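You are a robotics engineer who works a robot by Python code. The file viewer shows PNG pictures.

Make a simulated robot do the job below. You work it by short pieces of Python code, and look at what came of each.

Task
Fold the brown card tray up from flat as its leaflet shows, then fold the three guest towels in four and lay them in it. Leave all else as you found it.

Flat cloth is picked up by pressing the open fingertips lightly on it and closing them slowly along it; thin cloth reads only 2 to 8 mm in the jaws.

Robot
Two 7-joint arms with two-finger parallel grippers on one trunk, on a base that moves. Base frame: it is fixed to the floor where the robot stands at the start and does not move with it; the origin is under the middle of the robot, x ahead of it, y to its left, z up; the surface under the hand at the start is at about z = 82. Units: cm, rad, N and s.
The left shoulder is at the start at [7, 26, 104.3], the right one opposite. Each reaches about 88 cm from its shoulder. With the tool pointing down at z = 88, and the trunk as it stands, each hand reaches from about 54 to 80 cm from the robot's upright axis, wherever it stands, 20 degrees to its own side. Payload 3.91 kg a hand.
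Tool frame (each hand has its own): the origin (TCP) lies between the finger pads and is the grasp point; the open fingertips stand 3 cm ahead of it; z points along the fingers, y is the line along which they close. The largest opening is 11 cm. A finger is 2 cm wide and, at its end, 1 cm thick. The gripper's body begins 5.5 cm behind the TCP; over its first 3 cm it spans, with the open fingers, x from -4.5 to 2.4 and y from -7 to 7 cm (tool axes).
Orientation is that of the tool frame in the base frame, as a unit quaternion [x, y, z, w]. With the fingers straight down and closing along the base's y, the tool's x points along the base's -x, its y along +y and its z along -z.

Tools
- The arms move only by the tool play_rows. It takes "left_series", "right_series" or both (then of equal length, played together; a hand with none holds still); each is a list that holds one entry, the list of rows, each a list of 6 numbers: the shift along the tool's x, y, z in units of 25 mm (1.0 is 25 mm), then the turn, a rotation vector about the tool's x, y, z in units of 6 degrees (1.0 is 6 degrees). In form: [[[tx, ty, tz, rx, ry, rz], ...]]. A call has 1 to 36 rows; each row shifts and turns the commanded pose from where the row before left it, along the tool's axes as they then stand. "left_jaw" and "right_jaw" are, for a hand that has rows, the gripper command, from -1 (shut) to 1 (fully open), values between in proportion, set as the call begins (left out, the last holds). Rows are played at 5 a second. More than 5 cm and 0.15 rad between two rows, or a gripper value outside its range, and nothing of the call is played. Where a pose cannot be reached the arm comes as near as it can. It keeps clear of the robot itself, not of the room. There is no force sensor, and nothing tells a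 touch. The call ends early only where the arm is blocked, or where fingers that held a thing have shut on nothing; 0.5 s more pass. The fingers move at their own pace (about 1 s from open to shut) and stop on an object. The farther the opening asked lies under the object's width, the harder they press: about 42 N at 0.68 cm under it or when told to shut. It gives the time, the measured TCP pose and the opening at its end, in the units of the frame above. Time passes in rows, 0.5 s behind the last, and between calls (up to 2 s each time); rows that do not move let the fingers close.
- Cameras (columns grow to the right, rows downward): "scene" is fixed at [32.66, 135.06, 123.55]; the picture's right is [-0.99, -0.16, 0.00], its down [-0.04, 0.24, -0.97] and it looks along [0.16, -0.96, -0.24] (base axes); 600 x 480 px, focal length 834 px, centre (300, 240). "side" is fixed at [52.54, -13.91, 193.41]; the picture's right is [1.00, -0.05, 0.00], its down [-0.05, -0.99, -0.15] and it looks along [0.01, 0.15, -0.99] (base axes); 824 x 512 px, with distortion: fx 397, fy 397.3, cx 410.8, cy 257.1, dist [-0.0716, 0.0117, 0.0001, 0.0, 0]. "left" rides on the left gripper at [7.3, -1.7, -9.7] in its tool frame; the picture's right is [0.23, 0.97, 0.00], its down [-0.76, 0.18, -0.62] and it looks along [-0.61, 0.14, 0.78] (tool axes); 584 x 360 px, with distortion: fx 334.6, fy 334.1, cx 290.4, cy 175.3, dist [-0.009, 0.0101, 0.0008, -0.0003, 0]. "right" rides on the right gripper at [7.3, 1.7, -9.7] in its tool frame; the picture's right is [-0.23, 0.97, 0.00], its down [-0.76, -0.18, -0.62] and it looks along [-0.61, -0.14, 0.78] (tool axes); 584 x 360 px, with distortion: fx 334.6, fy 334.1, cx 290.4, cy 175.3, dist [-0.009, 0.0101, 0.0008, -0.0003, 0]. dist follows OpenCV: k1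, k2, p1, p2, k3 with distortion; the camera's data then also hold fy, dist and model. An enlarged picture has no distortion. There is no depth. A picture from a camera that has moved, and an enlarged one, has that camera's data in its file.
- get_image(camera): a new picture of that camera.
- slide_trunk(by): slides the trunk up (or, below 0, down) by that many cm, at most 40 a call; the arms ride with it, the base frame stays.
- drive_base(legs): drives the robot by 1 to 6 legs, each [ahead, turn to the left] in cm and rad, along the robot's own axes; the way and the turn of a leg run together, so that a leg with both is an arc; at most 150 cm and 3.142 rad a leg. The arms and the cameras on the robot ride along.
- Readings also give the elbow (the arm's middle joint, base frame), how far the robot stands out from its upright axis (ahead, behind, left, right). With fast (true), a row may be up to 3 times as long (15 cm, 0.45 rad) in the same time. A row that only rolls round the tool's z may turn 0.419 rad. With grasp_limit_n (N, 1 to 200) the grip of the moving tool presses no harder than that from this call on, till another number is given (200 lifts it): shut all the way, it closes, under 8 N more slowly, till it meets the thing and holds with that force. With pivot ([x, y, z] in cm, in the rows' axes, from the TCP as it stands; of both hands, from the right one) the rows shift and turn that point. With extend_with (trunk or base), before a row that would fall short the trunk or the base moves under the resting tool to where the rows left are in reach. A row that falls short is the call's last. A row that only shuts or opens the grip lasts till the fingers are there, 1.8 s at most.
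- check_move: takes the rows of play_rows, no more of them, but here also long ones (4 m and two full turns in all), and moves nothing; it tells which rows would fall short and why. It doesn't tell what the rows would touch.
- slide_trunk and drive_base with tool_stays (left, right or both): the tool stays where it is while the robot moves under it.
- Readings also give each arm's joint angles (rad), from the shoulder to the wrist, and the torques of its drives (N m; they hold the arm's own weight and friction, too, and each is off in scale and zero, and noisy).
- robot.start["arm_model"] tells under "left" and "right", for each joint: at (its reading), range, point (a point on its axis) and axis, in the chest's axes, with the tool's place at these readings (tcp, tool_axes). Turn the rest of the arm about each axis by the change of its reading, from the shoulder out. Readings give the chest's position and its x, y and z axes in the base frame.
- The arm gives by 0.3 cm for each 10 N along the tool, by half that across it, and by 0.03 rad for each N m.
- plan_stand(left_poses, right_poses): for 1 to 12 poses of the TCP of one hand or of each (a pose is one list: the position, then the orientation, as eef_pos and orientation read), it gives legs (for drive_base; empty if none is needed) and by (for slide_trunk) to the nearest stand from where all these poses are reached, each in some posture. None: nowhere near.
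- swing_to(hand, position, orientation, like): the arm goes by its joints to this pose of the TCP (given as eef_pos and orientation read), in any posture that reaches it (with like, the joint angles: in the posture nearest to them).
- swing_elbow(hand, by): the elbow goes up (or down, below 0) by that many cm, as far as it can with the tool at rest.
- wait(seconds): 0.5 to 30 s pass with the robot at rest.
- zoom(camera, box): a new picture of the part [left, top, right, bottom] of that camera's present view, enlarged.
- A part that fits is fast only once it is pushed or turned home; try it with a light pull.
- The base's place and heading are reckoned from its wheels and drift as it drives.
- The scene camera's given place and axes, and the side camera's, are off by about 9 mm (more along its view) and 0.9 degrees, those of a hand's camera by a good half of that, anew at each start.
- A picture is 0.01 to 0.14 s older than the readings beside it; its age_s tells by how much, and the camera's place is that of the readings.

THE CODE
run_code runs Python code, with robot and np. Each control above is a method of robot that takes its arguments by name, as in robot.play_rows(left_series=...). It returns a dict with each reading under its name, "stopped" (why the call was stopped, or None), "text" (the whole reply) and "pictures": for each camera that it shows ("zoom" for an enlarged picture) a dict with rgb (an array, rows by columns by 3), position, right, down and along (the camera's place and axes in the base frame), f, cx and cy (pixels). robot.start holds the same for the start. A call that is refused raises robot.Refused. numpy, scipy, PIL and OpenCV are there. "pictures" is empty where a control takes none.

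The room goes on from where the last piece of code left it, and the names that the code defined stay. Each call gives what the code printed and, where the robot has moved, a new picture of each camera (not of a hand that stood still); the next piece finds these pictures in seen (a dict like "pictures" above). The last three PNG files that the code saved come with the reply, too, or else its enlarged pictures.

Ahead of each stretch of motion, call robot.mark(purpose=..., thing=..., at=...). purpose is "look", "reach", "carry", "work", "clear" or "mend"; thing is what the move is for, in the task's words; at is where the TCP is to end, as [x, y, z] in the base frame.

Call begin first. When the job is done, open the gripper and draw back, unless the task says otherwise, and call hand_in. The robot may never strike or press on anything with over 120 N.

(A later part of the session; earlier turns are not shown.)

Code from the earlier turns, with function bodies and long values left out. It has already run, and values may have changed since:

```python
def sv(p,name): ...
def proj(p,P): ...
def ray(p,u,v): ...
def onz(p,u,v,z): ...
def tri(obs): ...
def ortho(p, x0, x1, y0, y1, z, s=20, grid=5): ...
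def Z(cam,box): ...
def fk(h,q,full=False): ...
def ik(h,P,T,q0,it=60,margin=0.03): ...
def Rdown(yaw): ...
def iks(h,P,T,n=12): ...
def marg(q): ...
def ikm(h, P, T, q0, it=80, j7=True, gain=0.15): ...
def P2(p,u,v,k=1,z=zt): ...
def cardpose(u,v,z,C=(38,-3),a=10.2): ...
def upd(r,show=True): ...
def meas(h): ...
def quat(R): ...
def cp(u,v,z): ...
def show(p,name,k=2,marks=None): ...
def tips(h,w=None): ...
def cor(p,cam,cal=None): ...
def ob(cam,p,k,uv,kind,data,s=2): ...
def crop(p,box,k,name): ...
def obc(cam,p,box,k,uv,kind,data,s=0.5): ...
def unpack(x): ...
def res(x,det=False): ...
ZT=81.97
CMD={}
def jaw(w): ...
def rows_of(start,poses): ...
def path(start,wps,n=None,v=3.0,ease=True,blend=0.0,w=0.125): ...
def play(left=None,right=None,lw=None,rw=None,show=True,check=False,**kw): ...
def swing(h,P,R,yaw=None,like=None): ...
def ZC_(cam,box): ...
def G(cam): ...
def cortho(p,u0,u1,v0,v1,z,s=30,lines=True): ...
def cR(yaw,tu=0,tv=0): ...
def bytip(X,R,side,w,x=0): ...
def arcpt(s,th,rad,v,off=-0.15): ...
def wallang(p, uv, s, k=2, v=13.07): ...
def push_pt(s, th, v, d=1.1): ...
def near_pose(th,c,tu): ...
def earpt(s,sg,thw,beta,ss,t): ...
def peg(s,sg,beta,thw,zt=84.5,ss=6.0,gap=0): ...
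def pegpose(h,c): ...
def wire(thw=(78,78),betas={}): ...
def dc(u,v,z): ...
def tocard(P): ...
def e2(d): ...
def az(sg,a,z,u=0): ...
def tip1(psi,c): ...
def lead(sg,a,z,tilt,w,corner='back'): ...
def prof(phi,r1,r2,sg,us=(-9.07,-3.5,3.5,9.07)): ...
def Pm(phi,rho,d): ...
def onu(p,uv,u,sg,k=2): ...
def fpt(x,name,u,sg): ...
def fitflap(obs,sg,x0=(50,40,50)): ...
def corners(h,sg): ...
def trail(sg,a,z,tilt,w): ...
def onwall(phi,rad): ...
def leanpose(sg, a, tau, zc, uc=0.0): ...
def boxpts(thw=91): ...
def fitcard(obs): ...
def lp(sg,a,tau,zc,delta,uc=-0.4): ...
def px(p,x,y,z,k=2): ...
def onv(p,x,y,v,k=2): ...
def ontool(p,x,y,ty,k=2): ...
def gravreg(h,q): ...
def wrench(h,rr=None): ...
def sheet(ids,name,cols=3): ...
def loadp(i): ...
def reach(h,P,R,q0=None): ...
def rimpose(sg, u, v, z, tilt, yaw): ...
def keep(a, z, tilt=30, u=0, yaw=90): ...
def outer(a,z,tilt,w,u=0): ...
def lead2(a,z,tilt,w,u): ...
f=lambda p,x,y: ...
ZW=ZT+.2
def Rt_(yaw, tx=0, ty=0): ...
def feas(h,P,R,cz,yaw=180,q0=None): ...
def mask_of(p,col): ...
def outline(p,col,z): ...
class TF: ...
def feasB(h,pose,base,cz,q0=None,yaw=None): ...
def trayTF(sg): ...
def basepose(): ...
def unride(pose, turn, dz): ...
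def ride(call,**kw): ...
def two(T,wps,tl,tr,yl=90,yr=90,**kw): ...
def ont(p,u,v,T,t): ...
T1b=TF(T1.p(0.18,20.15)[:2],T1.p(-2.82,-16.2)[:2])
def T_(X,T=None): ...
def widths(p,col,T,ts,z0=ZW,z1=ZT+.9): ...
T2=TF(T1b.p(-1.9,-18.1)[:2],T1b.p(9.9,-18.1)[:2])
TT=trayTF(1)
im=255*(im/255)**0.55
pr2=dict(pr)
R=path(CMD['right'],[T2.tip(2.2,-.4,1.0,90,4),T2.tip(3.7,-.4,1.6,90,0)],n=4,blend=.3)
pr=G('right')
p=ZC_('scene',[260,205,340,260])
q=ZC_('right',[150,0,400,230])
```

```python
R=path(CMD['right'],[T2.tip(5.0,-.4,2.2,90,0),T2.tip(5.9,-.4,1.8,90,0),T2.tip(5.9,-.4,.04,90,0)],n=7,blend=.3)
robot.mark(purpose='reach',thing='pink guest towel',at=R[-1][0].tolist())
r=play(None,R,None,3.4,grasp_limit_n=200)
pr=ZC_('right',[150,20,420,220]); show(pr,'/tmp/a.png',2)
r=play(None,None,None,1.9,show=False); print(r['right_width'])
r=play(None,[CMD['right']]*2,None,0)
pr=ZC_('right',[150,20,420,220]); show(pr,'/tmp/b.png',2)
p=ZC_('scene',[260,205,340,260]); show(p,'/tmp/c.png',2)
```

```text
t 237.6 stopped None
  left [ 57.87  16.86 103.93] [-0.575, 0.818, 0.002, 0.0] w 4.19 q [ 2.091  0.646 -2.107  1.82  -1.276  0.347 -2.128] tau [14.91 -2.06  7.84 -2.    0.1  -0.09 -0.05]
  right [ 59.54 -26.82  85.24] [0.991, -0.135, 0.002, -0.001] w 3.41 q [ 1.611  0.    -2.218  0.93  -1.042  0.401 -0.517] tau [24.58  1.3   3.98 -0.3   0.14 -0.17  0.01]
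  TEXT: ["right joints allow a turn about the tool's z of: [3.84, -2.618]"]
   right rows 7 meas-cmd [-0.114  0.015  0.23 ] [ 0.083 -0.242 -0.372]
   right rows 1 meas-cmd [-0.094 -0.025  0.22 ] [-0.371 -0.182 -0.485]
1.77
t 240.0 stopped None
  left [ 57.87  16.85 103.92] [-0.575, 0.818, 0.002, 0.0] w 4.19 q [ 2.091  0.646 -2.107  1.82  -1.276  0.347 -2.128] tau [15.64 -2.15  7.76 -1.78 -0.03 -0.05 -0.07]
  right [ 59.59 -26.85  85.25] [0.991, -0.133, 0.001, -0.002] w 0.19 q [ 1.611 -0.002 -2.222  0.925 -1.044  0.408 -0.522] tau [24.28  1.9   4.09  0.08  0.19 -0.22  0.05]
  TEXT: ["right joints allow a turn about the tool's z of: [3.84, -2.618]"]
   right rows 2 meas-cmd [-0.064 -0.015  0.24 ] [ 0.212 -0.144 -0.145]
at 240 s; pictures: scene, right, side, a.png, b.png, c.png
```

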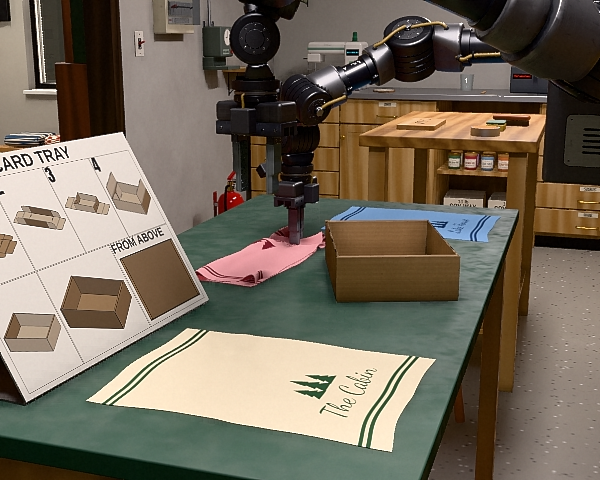

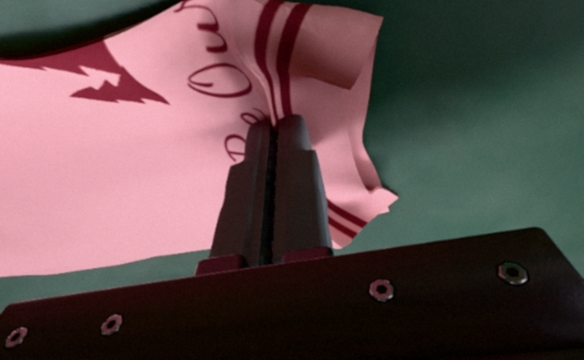

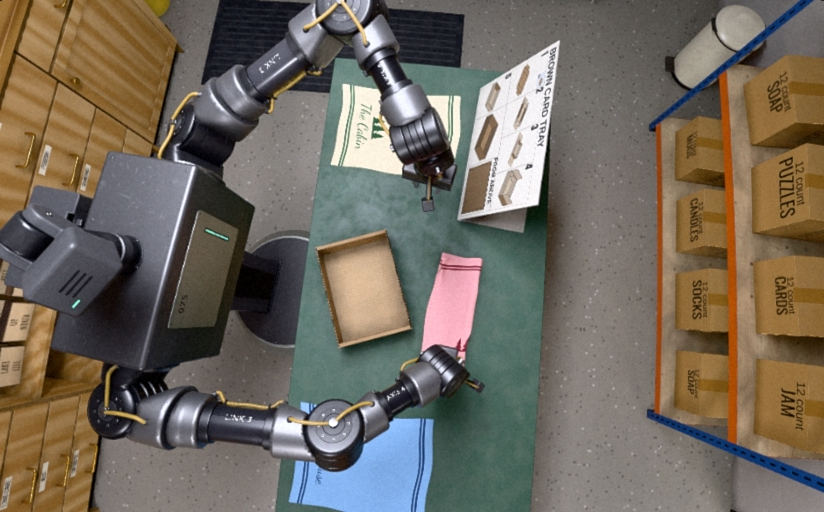

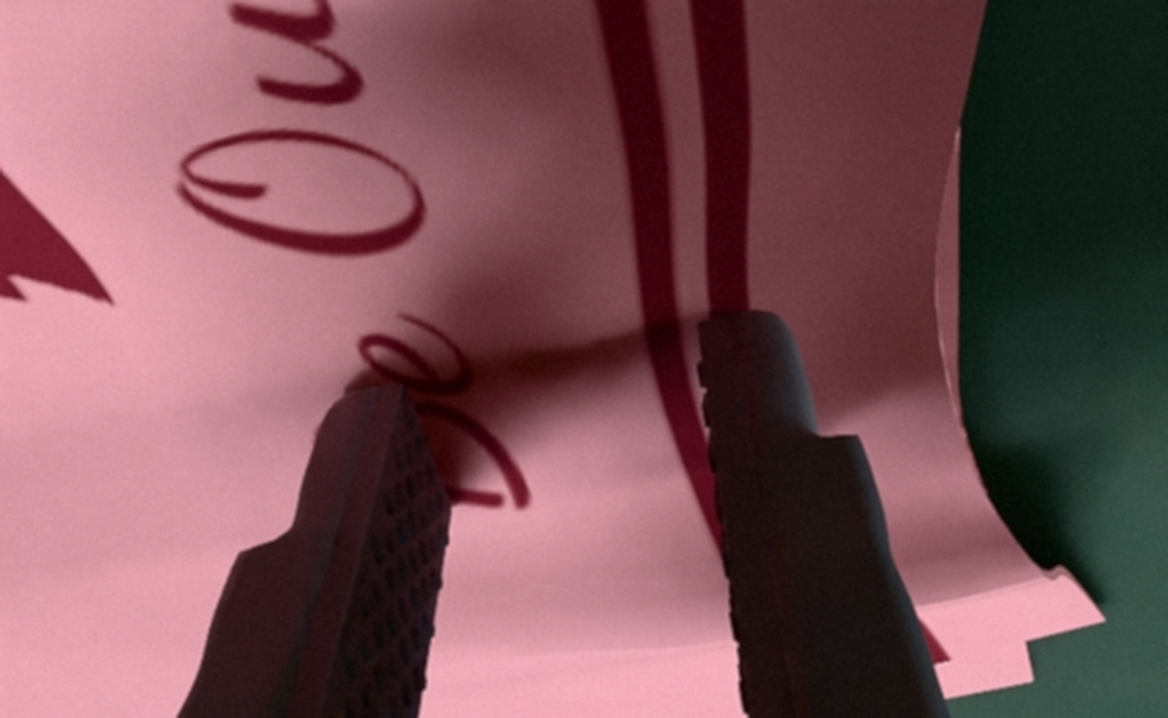

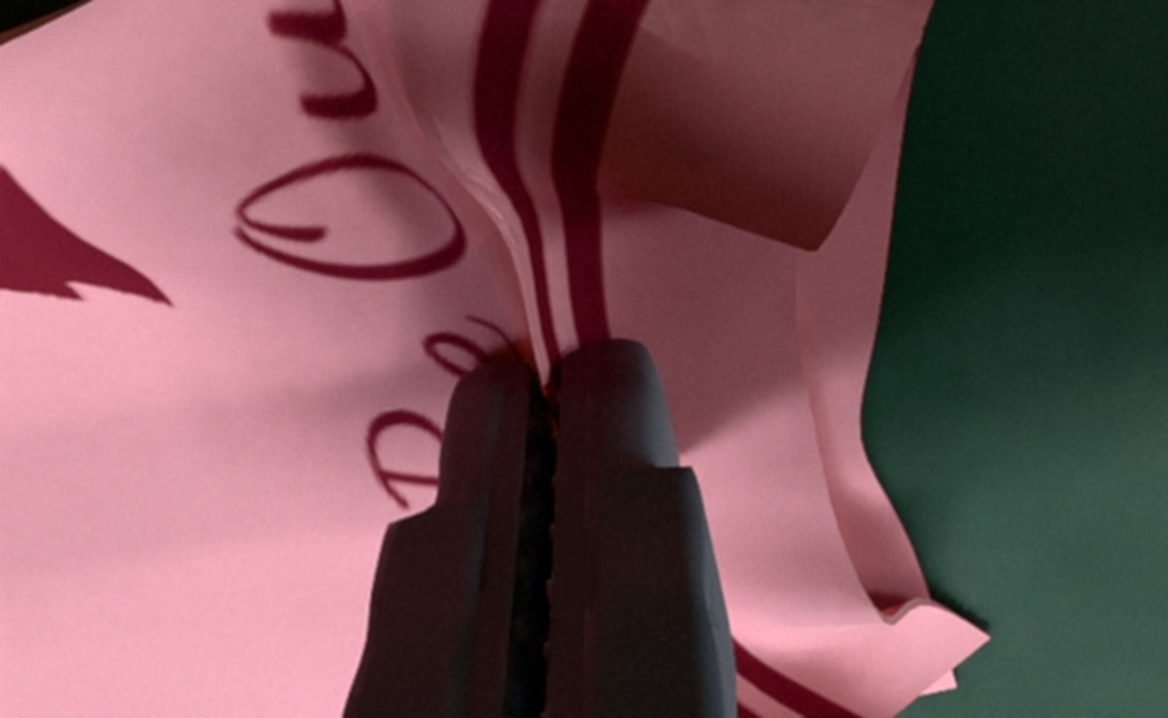

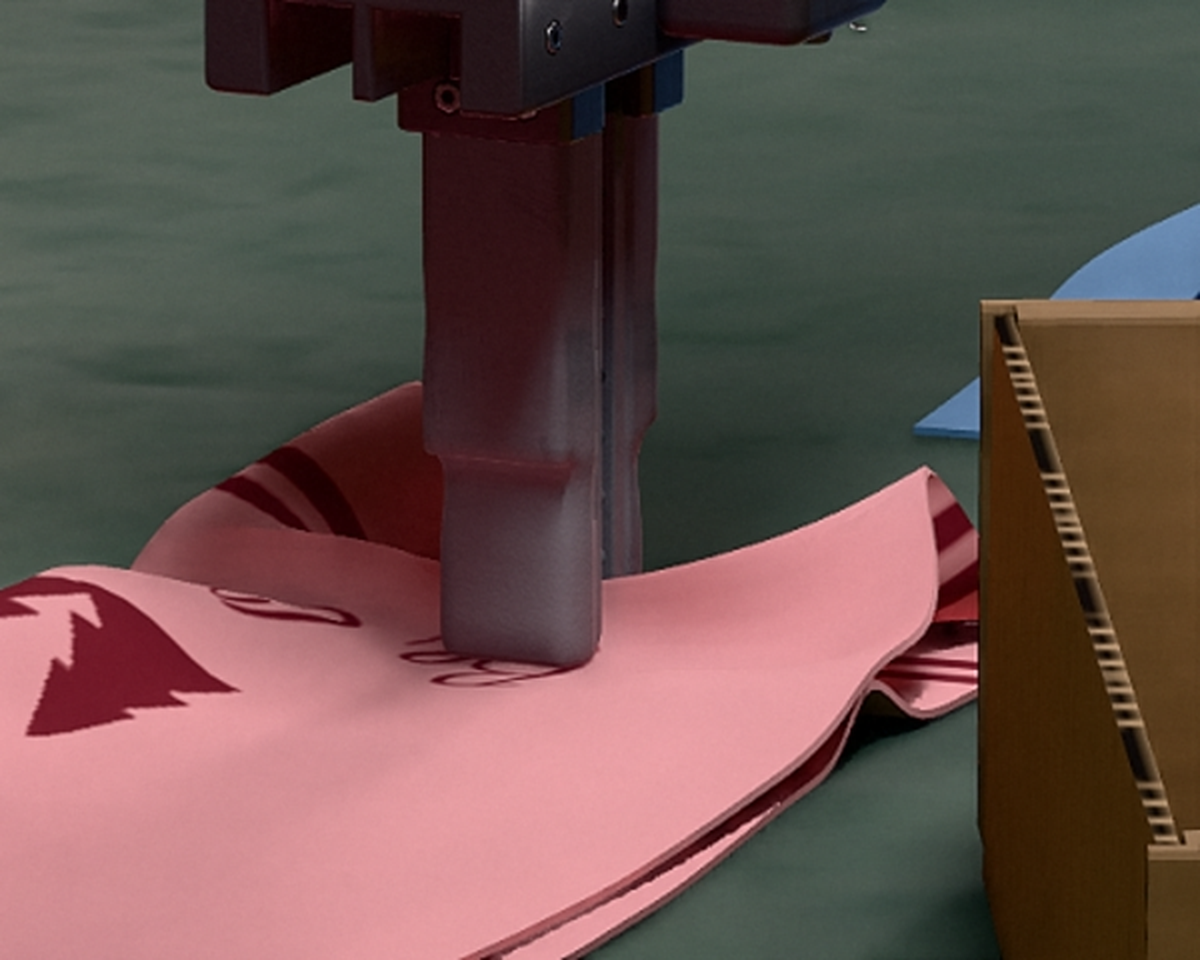

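```python
R=[T2.tip(5.2,-.4,.08,90,0),T2.tip(4.8,-.4,.12,90,0),T2.tip(4.7,-.4,.8,90,0),T2.tip(4.2,-.4,2.2,90,1),T2.tip(3.4,-.4,2.6,90,2.2)]
robot.mark(purpose='mend',thing='pink guest towel',at=R[-1][0].tolist())
r=play(None,R,None,2.2)
pr=G('right'); show(pr,'/tmp/a.png',2)
p=ZC_('scene',[260,205,340,260]); show(p,'/tmp/c.png',2)
```

```text
t 241.5 stopped None
  left [ 57.91  16.74 103.92] [-0.575, 0.818, 0.002, 0.0] w 4.19 q [ 2.091  0.646 -2.107  1.82  -1.276  0.347 -2.128] tau [15.57 -2.04  7.76 -1.95 -0.08 -0.06 -0.02]
  right [ 58.89 -29.36  87.63] [0.991, -0.133, 0.003, -0.019] w 2.2 q [ 1.663  0.101 -2.178  1.044 -1.045  0.387 -0.529] tau [26.6   0.81  5.39 -0.34  0.13  0.01  0.01]
  TEXT: ["right joints allow a turn about the tool's z of: [3.84, -2.618]"]
   right rows 5 meas-cmd [-0.081 -0.001  0.062] [-0.01  -0.05  -0.146]
at 241 s; pictures: scene, right, side, a.png, c.png
```

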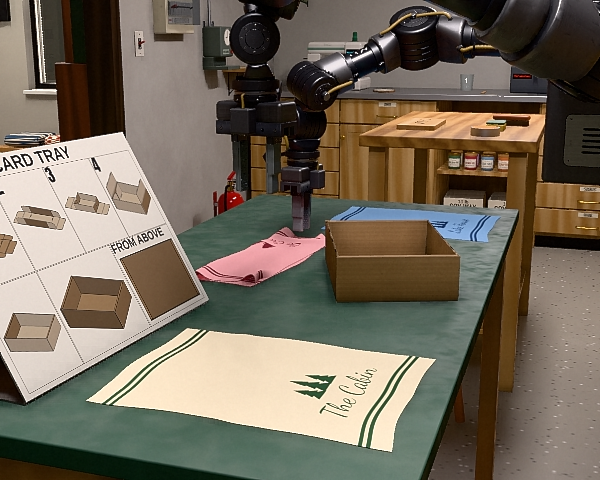

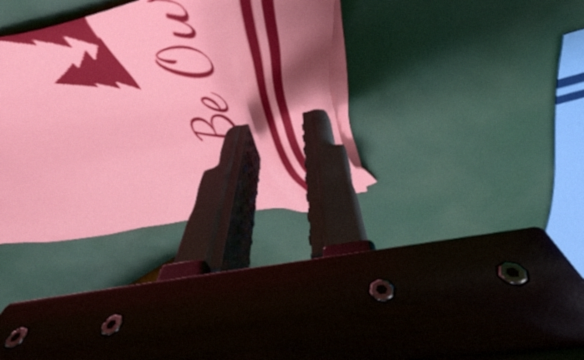

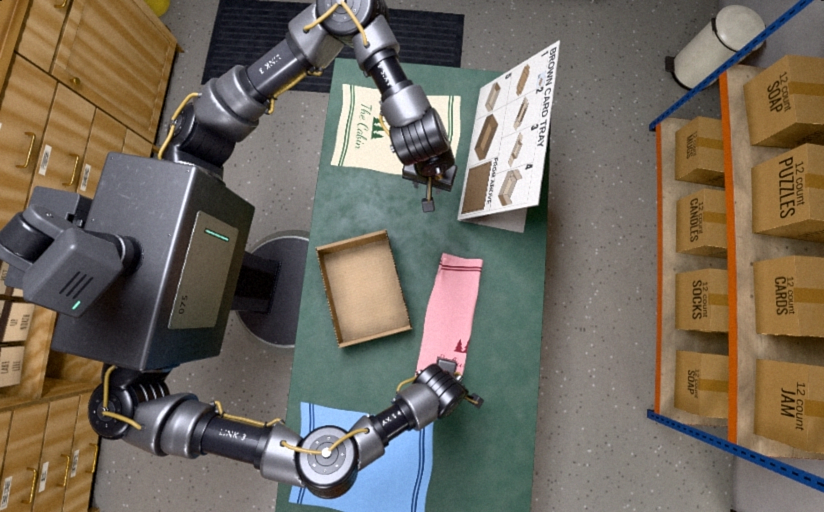

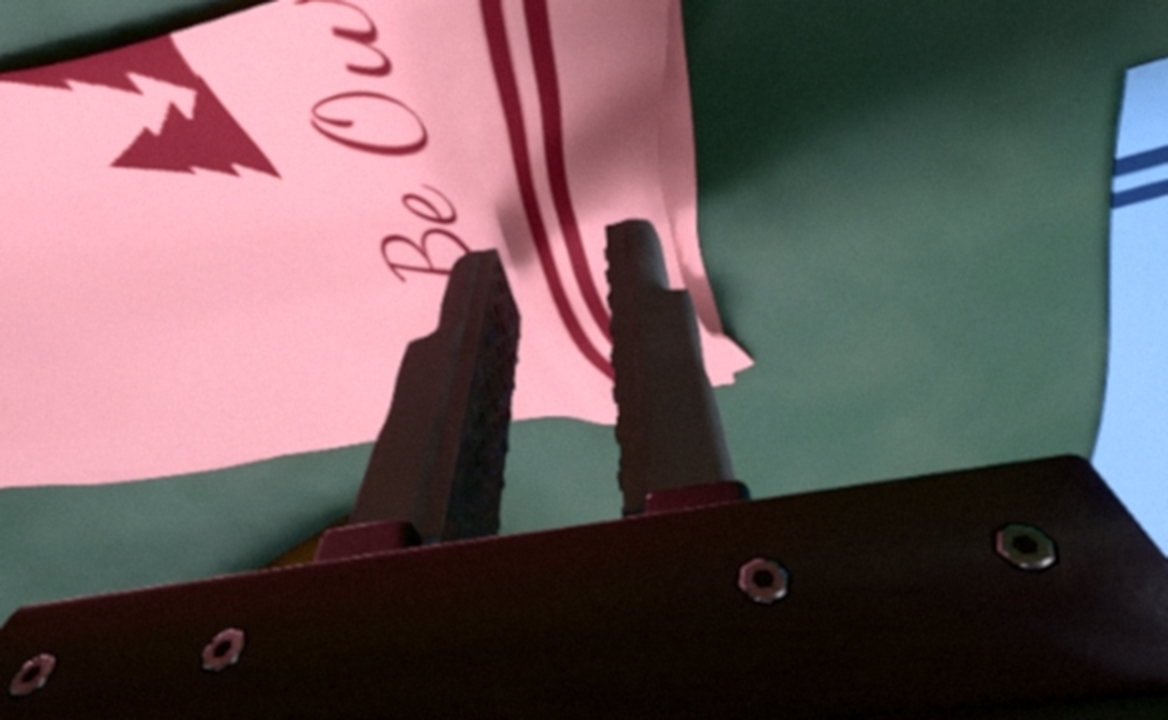

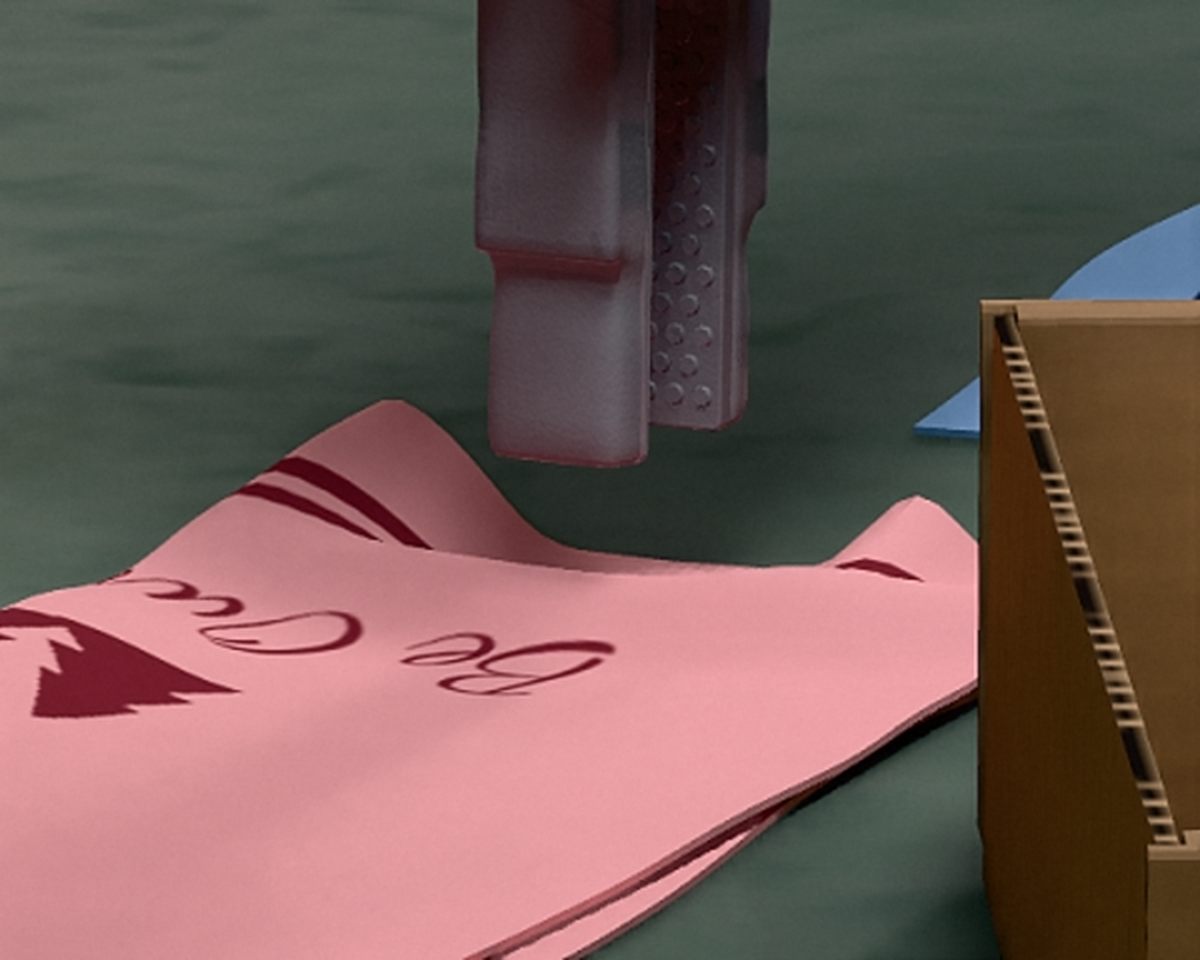

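```python
for x,y in [(684,50),(693,130),(698,200),(703,270)]: print('low',T_(px(pr,x,y,ZW),T2))
for x,y in [(663,50),(660,130),(662,200)]: print('up',T_(px(pr,x,y,ZT+.4),T2))
for x,y in [(450,100),(480,190),(510,220)]: print('ridge',T_(px(pr,x,y,ZT+1),T2))
q=ZC_('right',[230,0,400,200]); show(q,'/tmp/a.png',2)
```

```text
low [-0.01 -3.7   0.2 ]
low [ 0.02 -1.95  0.2 ]
low [ 0.12 -0.2   0.2 ]
low [0.24 1.81 0.2 ]
up [ 0.43 -3.86  0.4 ]
up [ 0.75 -2.19  0.4 ]
up [ 0.97 -0.49  0.4 ]
ridge [ 4.97 -4.01  1.  ]
ridge [ 5.   -1.92  1.  ]
ridge [ 4.55 -1.03  1.  ]
at 241 s; pictures: a.png
```

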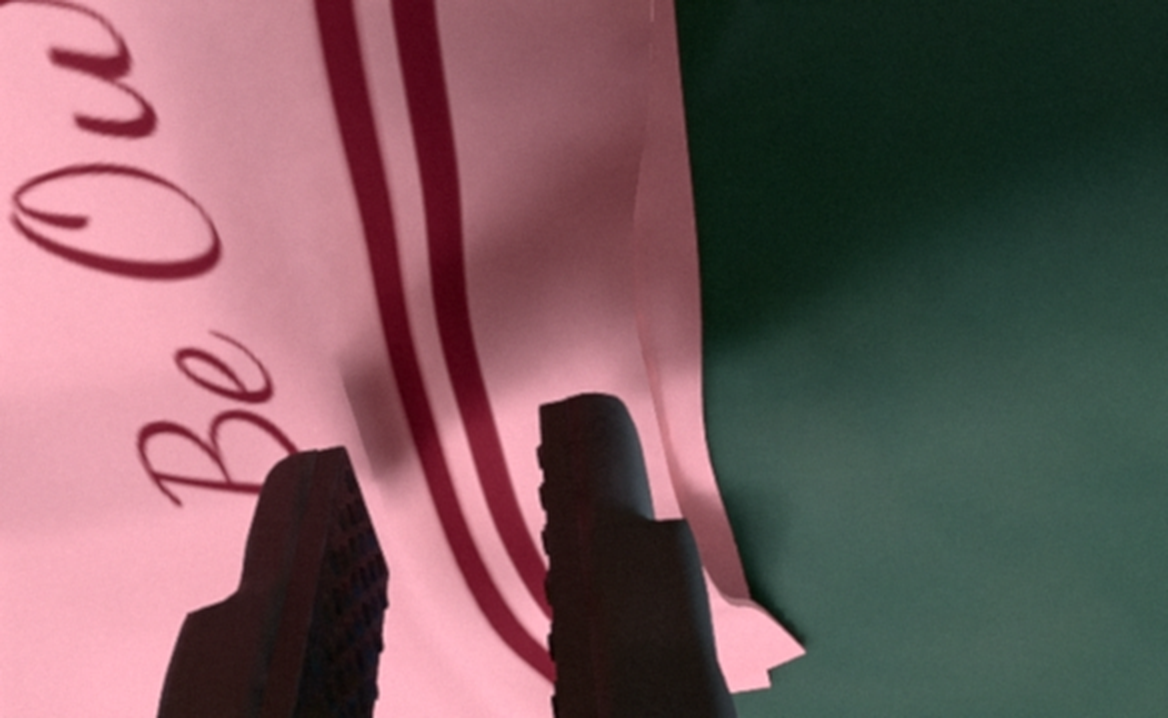

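```python
def scoop_pose(T,dpin,t,w,th,press=.22,yaw=90,top=.26):
    return T.tip(dpin-w/2,t,top-press-(w/2)*np.sin(np.radians(th)),yaw,th)
p0=scoop_pose(T2,5.95,-.5,6.2,1.9)
R=path(CMD['right'],[(p0[0]+[0,0,2.0],p0[1]),p0],n=6,blend=.3)
robot.mark(purpose='reach',thing='pink guest towel',at=R[-1][0].tolist())
r=play(None,R,None,6.2)
pr=ZC_('right',[150,20,420,220]); show(pr,'/tmp/a.png',2)
r=play(None,[scoop_pose(T2,5.95,-.5,4.6,2.5)],None,4.6)
pr=ZC_('right',[150,20,420,220]); show(pr,'/tmp/b.png',2)
p=ZC_('scene',[260,205,340,260]); show(p,'/tmp/c.png',2)
```

```text
t 243.1 stopped None
  left [ 57.88  16.84 103.91] [-0.575, 0.818, 0.002, 0.0] w 4.19 q [ 2.091  0.646 -2.107  1.82  -1.276  0.346 -2.128] tau [15.07 -1.94  7.76 -1.82  0.02 -0.06 -0.06]
  right [ 58.85 -29.89  85.12] [0.991, -0.133, 0.003, -0.017] w 6.2 q [ 1.616  0.096 -2.197  1.    -1.018  0.377 -0.55 ] tau [24.42  1.34  4.32  0.05  0.19 -0.06  0.01]
  TEXT: ["right joints allow a turn about the tool's z of: [3.84, -2.618]"]
   right rows 6 meas-cmd [-0.078  0.011  0.214] [ 0.052 -0.099 -0.146]
t 243.9 stopped None
  left [ 57.85  16.78 103.93] [-0.575, 0.818, 0.002, 0.0] w 4.19 q [ 2.091  0.646 -2.107  1.822 -1.276  0.346 -2.128] tau [15.81 -1.94  7.62 -1.99  0.04 -0.04 -0.05]
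  right [ 59.02 -29.31  85.1 ] [0.991, -0.133, 0.002, -0.018] w 4.62 q [ 1.613  0.08  -2.196  0.983 -1.021  0.384 -0.548] tau [24.33  0.33  5.65  0.75  0.86  0.2   0.08]
  TEXT: ["right joints allow a turn about the tool's z of: [3.84, -2.618]"]
   right rows 1 meas-cmd [-0.109 -0.151  0.193] [-0.398  0.157 -0.144]
at 244 s; pictures: scene, right, side, a.png, b.png, c.png
```

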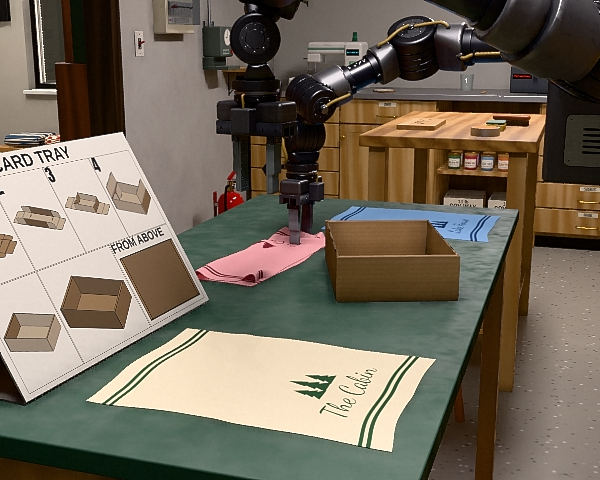

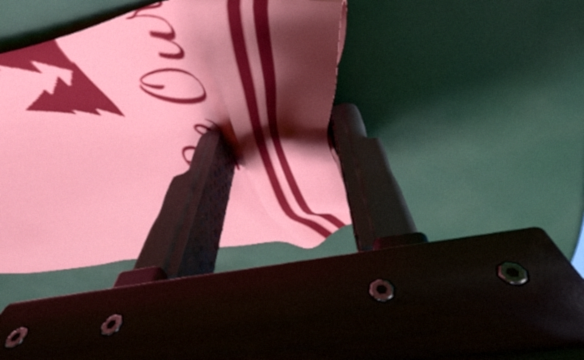

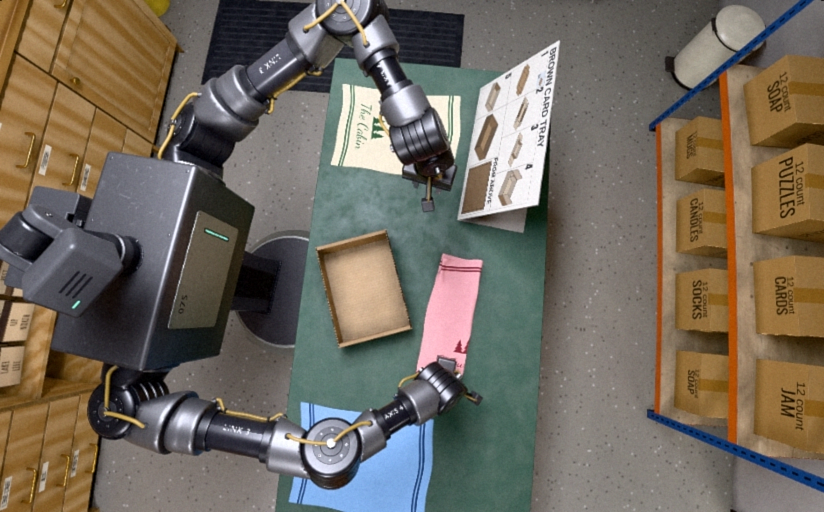

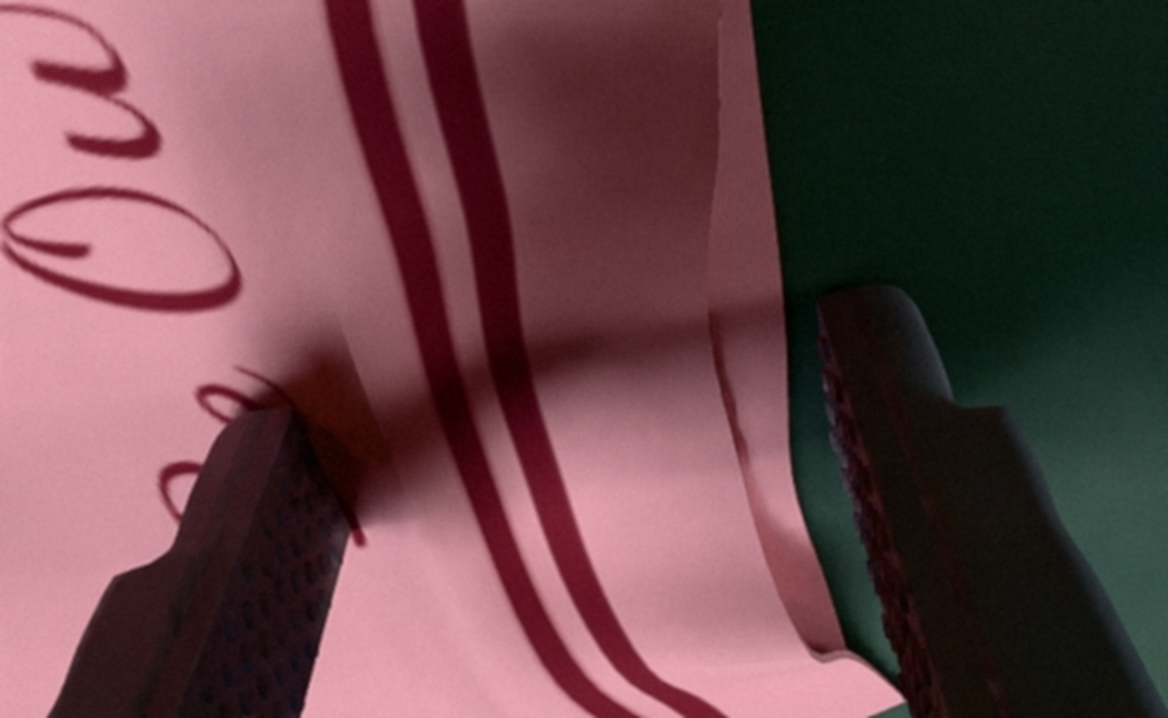

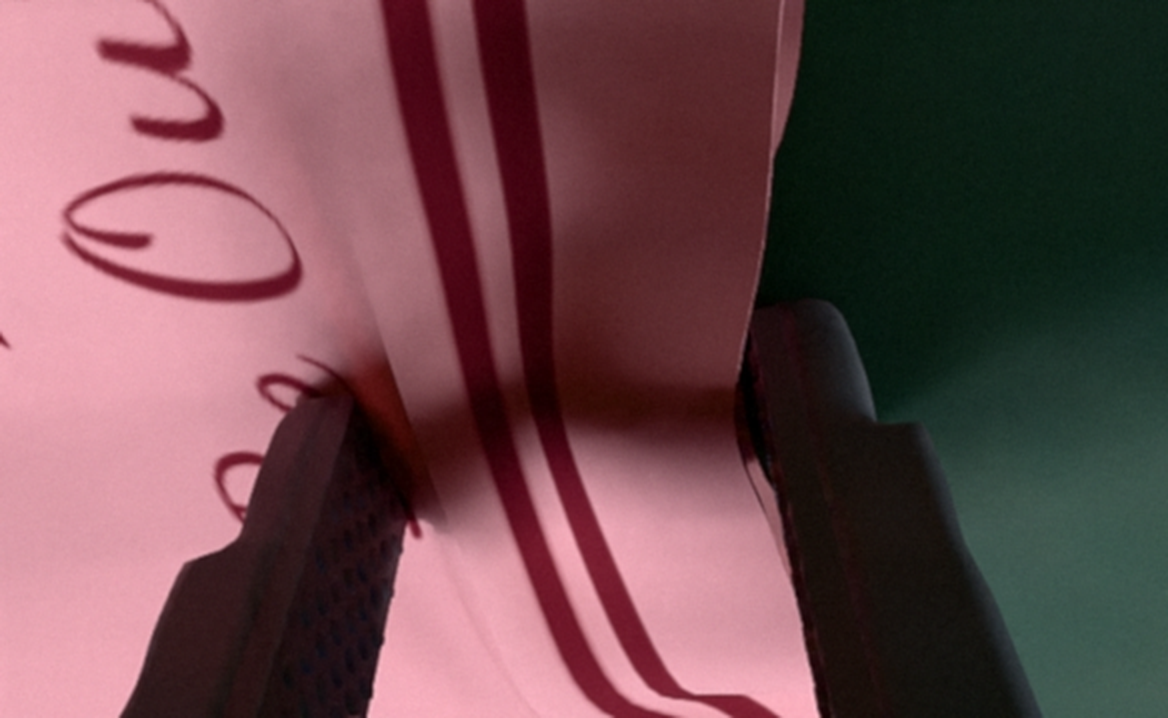

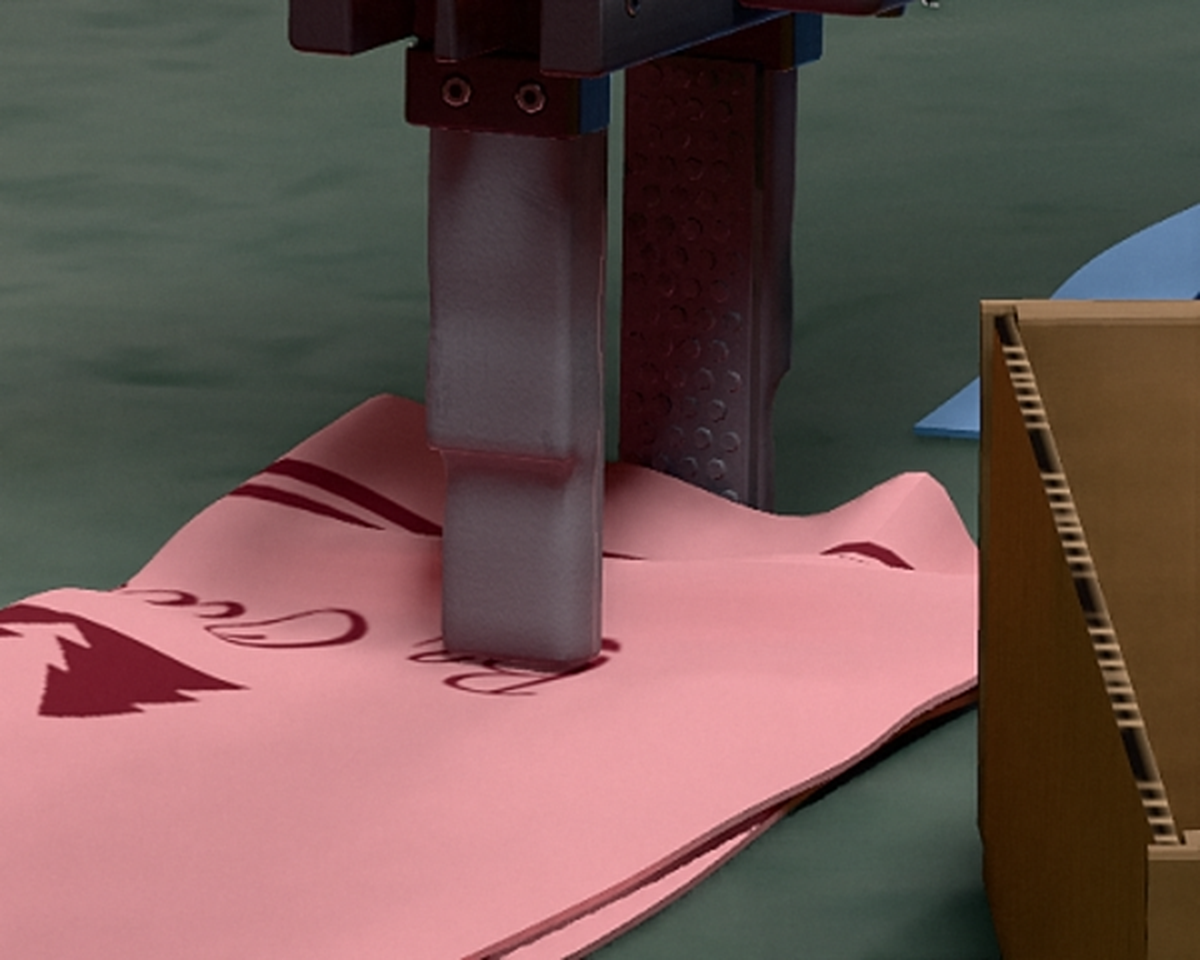

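```python
r=play(None,[scoop_pose(T2,5.95,-.5,2.8,3.3)],None,2.8)
pr=ZC_('right',[150,20,420,220]); show(pr,'/tmp/a.png',2)
r=play(None,[scoop_pose(T2,5.85,-.5,.6,3.8)]*2,None,0)
pr=ZC_('right',[150,20,420,220]); show(pr,'/tmp/b.png',2)
p=ZC_('scene',[260,205,340,260]); show(p,'/tmp/c.png',2)
```

```text
t 245.0 stopped None
  left [ 57.88  16.85 103.9 ] [-0.575, 0.818, 0.002, 0.0] w 4.19 q [ 2.091  0.646 -2.107  1.822 -1.276  0.347 -2.128] tau [15.76 -2.17  7.74 -1.76 -0.03 -0.07 -0.02]
  right [ 59.29 -28.24  85.11] [0.991, -0.134, 0.004, -0.027] w 2.7 q [ 1.607  0.072 -2.183  0.977 -1.014  0.386 -0.539] tau [25.33  1.41  5.33  0.6   0.44  0.03  0.02]
  TEXT: ["right joints allow a turn about the tool's z of: [3.84, -2.618]"]
   right rows 1 meas-cmd [-0.063  0.09   0.186] [-0.178  0.007 -0.259]
t 246.4 stopped None
  left [ 57.86  16.84 103.91] [-0.575, 0.818, 0.002, 0.0] w 4.19 q [ 2.091  0.646 -2.107  1.822 -1.276  0.346 -2.128] tau [15.45 -2.07  7.89 -2.17 -0.03 -0.06 -0.04]
  right [ 59.47 -27.34  85.14] [0.991, -0.131, 0.005, -0.035] w 0.81 q [ 1.604  0.061 -2.173  0.972 -1.011  0.389 -0.538] tau [25.85  0.85  4.43 -0.11  0.27 -0.07  0.03]
  TEXT: ["right joints allow a turn about the tool's z of: [3.84, -2.793]"]
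   right rows 2 meas-cmd [-0.138  0.05   0.156] [ 0.231 -0.106  0.081]
at 246 s; pictures: scene, right, side, a.png, b.png, c.png
```

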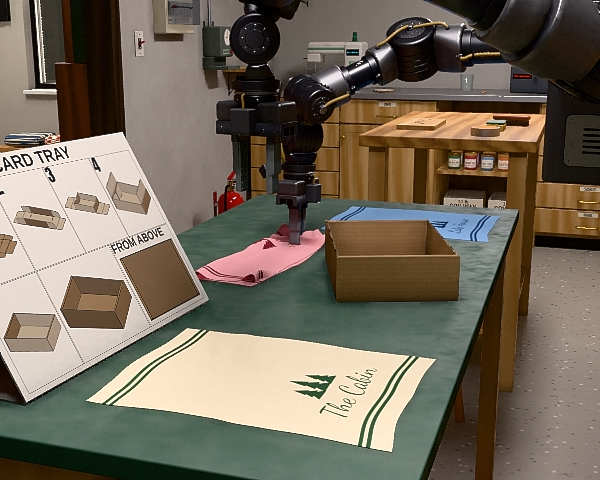

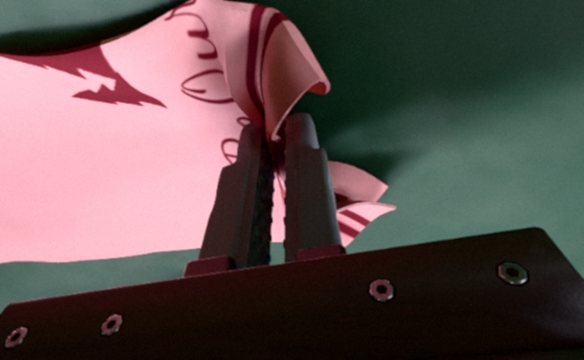

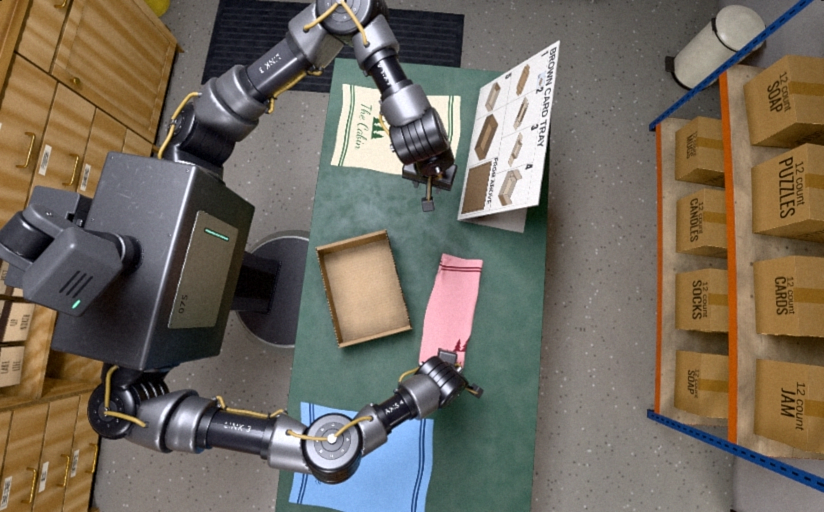

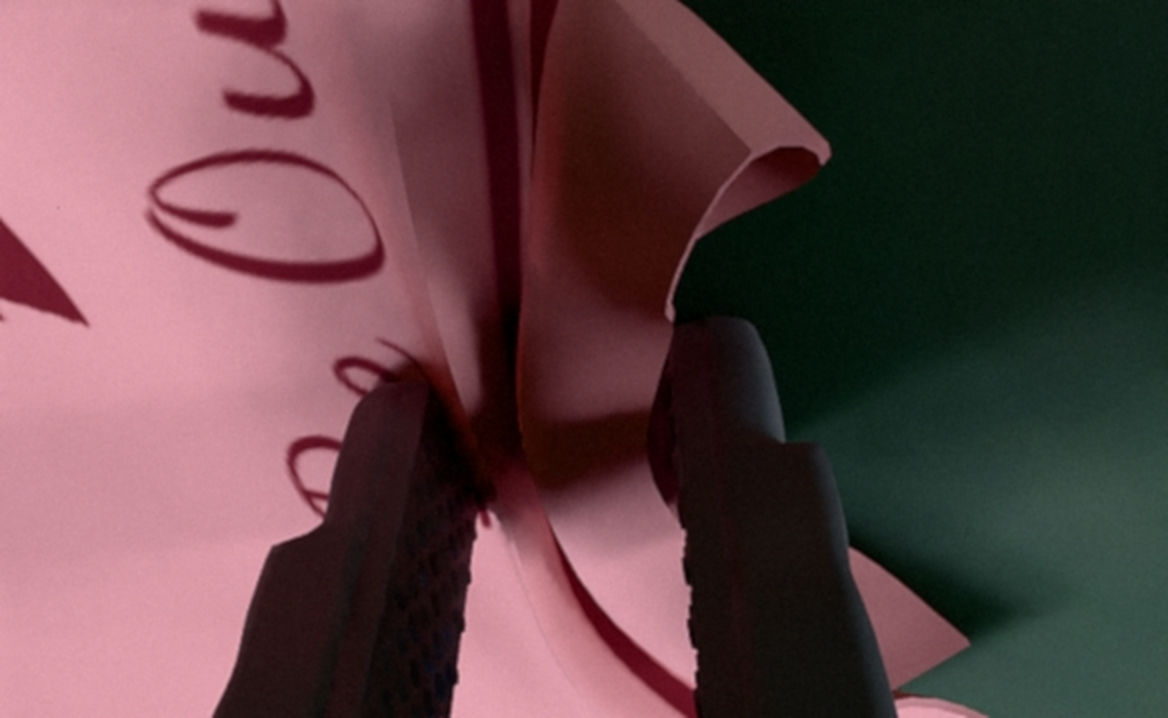

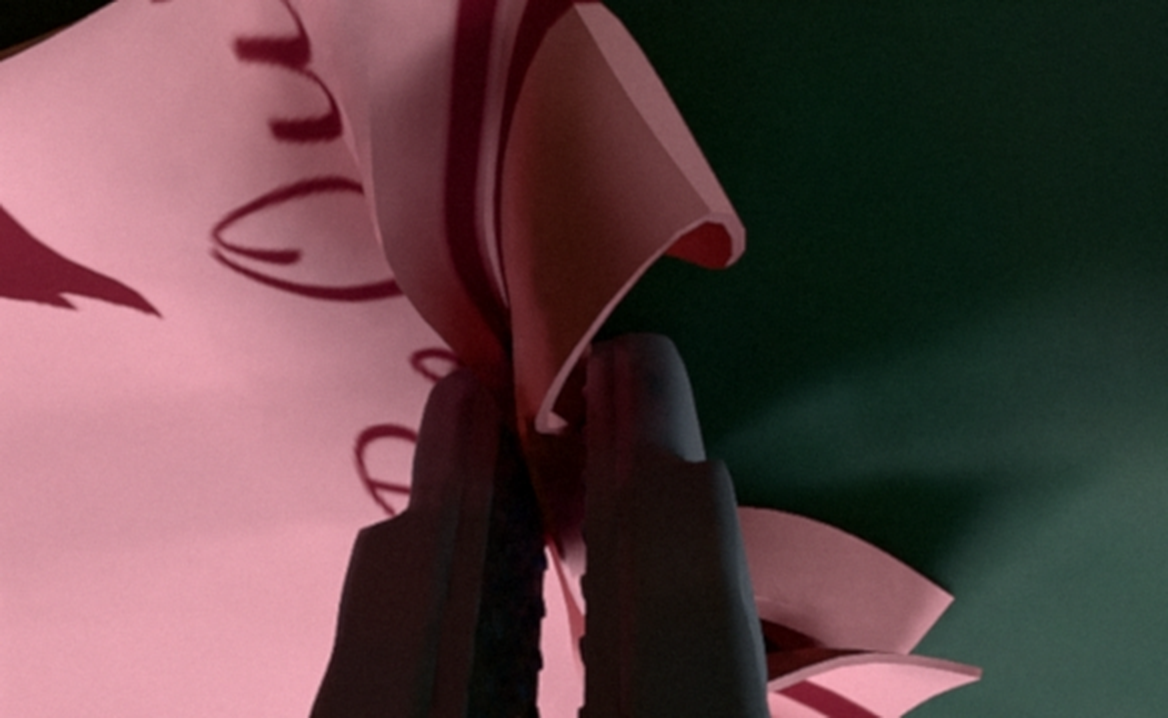

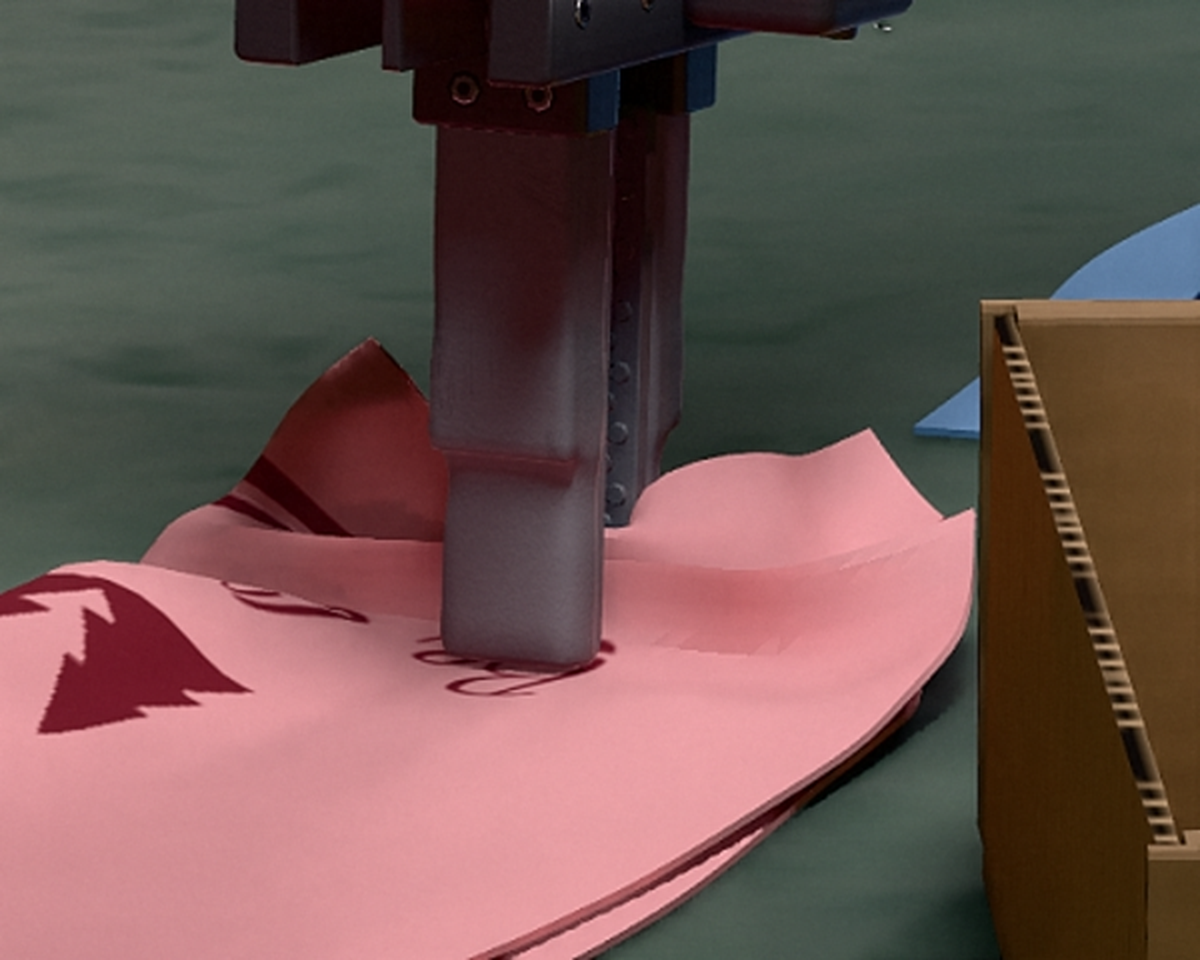

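```python
for tl in (0,10,20,30):
    print(tl,[ (round(e,2),m.min().round(2),m.argmin()) for q,e,m in [reach('right',*P) for P in (T2.tip(13,0,28,90,tl),T2.tip(15,1,37,95,tl),TT.tip(-9,-9,40,85,tl),TT.tip(-9.3,0,39,90,tl),TT.tip(-9.3,0,30,90,tl))]])
wps=[T2.tip(6,-.5,4,90,4),T2.tip(9,-.3,15,90,7),T2.tip(13,0,28,92,12),T2.tip(15,1.5,37,98,16),TT.tip(-9.3,-10,40,84,20),TT.tip(-9.3,0,39,90,20)]
R=path(CMD['right'],wps,v=2.6,blend=3); print(len(R))
t=robot.check_move(right_series=[rows_of(CMD['right'],R)])['text']; print(t)
```

```text
0 [(np.float64(0.0), np.float64(0.08), np.int64(2)), (np.float64(6.17), np.float64(0.01), np.int64(2)), (np.float64(0.0), np.float64(0.23), np.int64(1)), (np.float64(0.0), np.float64(0.41), np.int64(0)), (np.float64(0.0), np.float64(0.46), np.int64(4))]
10 [(np.float64(0.0), np.float64(0.31), np.int64(2)), (np.float64(0.0), np.float64(0.12), np.int64(2)), (np.float64(0.0), np.float64(0.36), np.int64(1)), (np.float64(0.0), np.float64(0.48), np.int64(4)), (np.float64(0.0), np.float64(0.51), np.int64(4))]
20 [(np.float64(0.0), np.float64(0.46), np.int64(2)), (np.float64(0.0), np.float64(0.35), np.int64(2)), (np.float64(0.0), np.float64(0.48), np.int64(1)), (np.float64(0.0), np.float64(0.54), np.int64(4)), (np.float64(0.0), np.float64(0.56), np.int64(4))]
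30 [(np.float64(0.0), np.float64(0.59), np.int64(2)), (np.float64(0.0), np.float64(0.53), np.int64(2)), (np.float64(0.0), np.float64(0.58), np.int64(2)), (np.float64(0.0), np.float64(0.6), np.int64(4)), (np.float64(0.0), np.float64(0.61), np.int64(3))]
29
every row is in reach
at 246 s; pictures: scene, side
```

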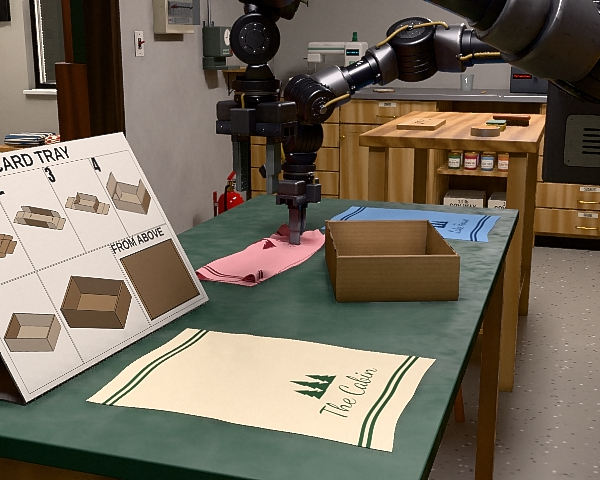

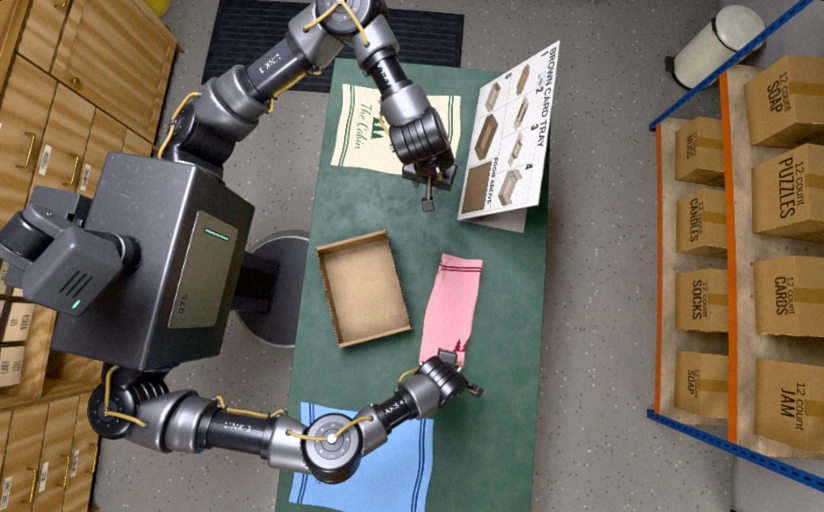

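```python
wps=[T2.tip(6,-.5,4,90,4),T2.tip(9,-.3,15,90,7),T2.tip(13,0,28,92,12),T2.tip(15,2,39.5,98,17)]
R=path(CMD['right'],wps,v=2.6,blend=3)
robot.mark(purpose='carry',thing='pink guest towel',at=R[-1][0].tolist())
r=play(None,R)
p=ZC_('scene',[200,20,400,290]); show(p,'/tmp/a.png',2)
```

```text
t 251.1 stopped None
  left [ 57.92  16.84 103.88] [-0.575, 0.818, 0.002, 0.0] w 4.19 q [ 2.087  0.646 -2.107  1.822 -1.274  0.344 -2.128] tau [15.68 -1.96  7.89 -1.95 -0.01 -0.05 -0.06]
  right [ 59.45 -18.26 124.42] [0.987, -0.064, 0.03, -0.146] w 0.78 q [ 2.251 -0.072 -2.194  0.866 -1.178  1.114 -0.618] tau [23.98  5.13  3.31 -2.95  0.56  0.12 -0.01]
  TEXT: ["right joints allow a turn about the tool's z of: [3.84, -2.967]"]
   right rows 21 meas-cmd [-0.036  0.01   0.081] [ 0.142 -0.009 -0.273]
at 251 s; pictures: scene, right, side, a.png
```

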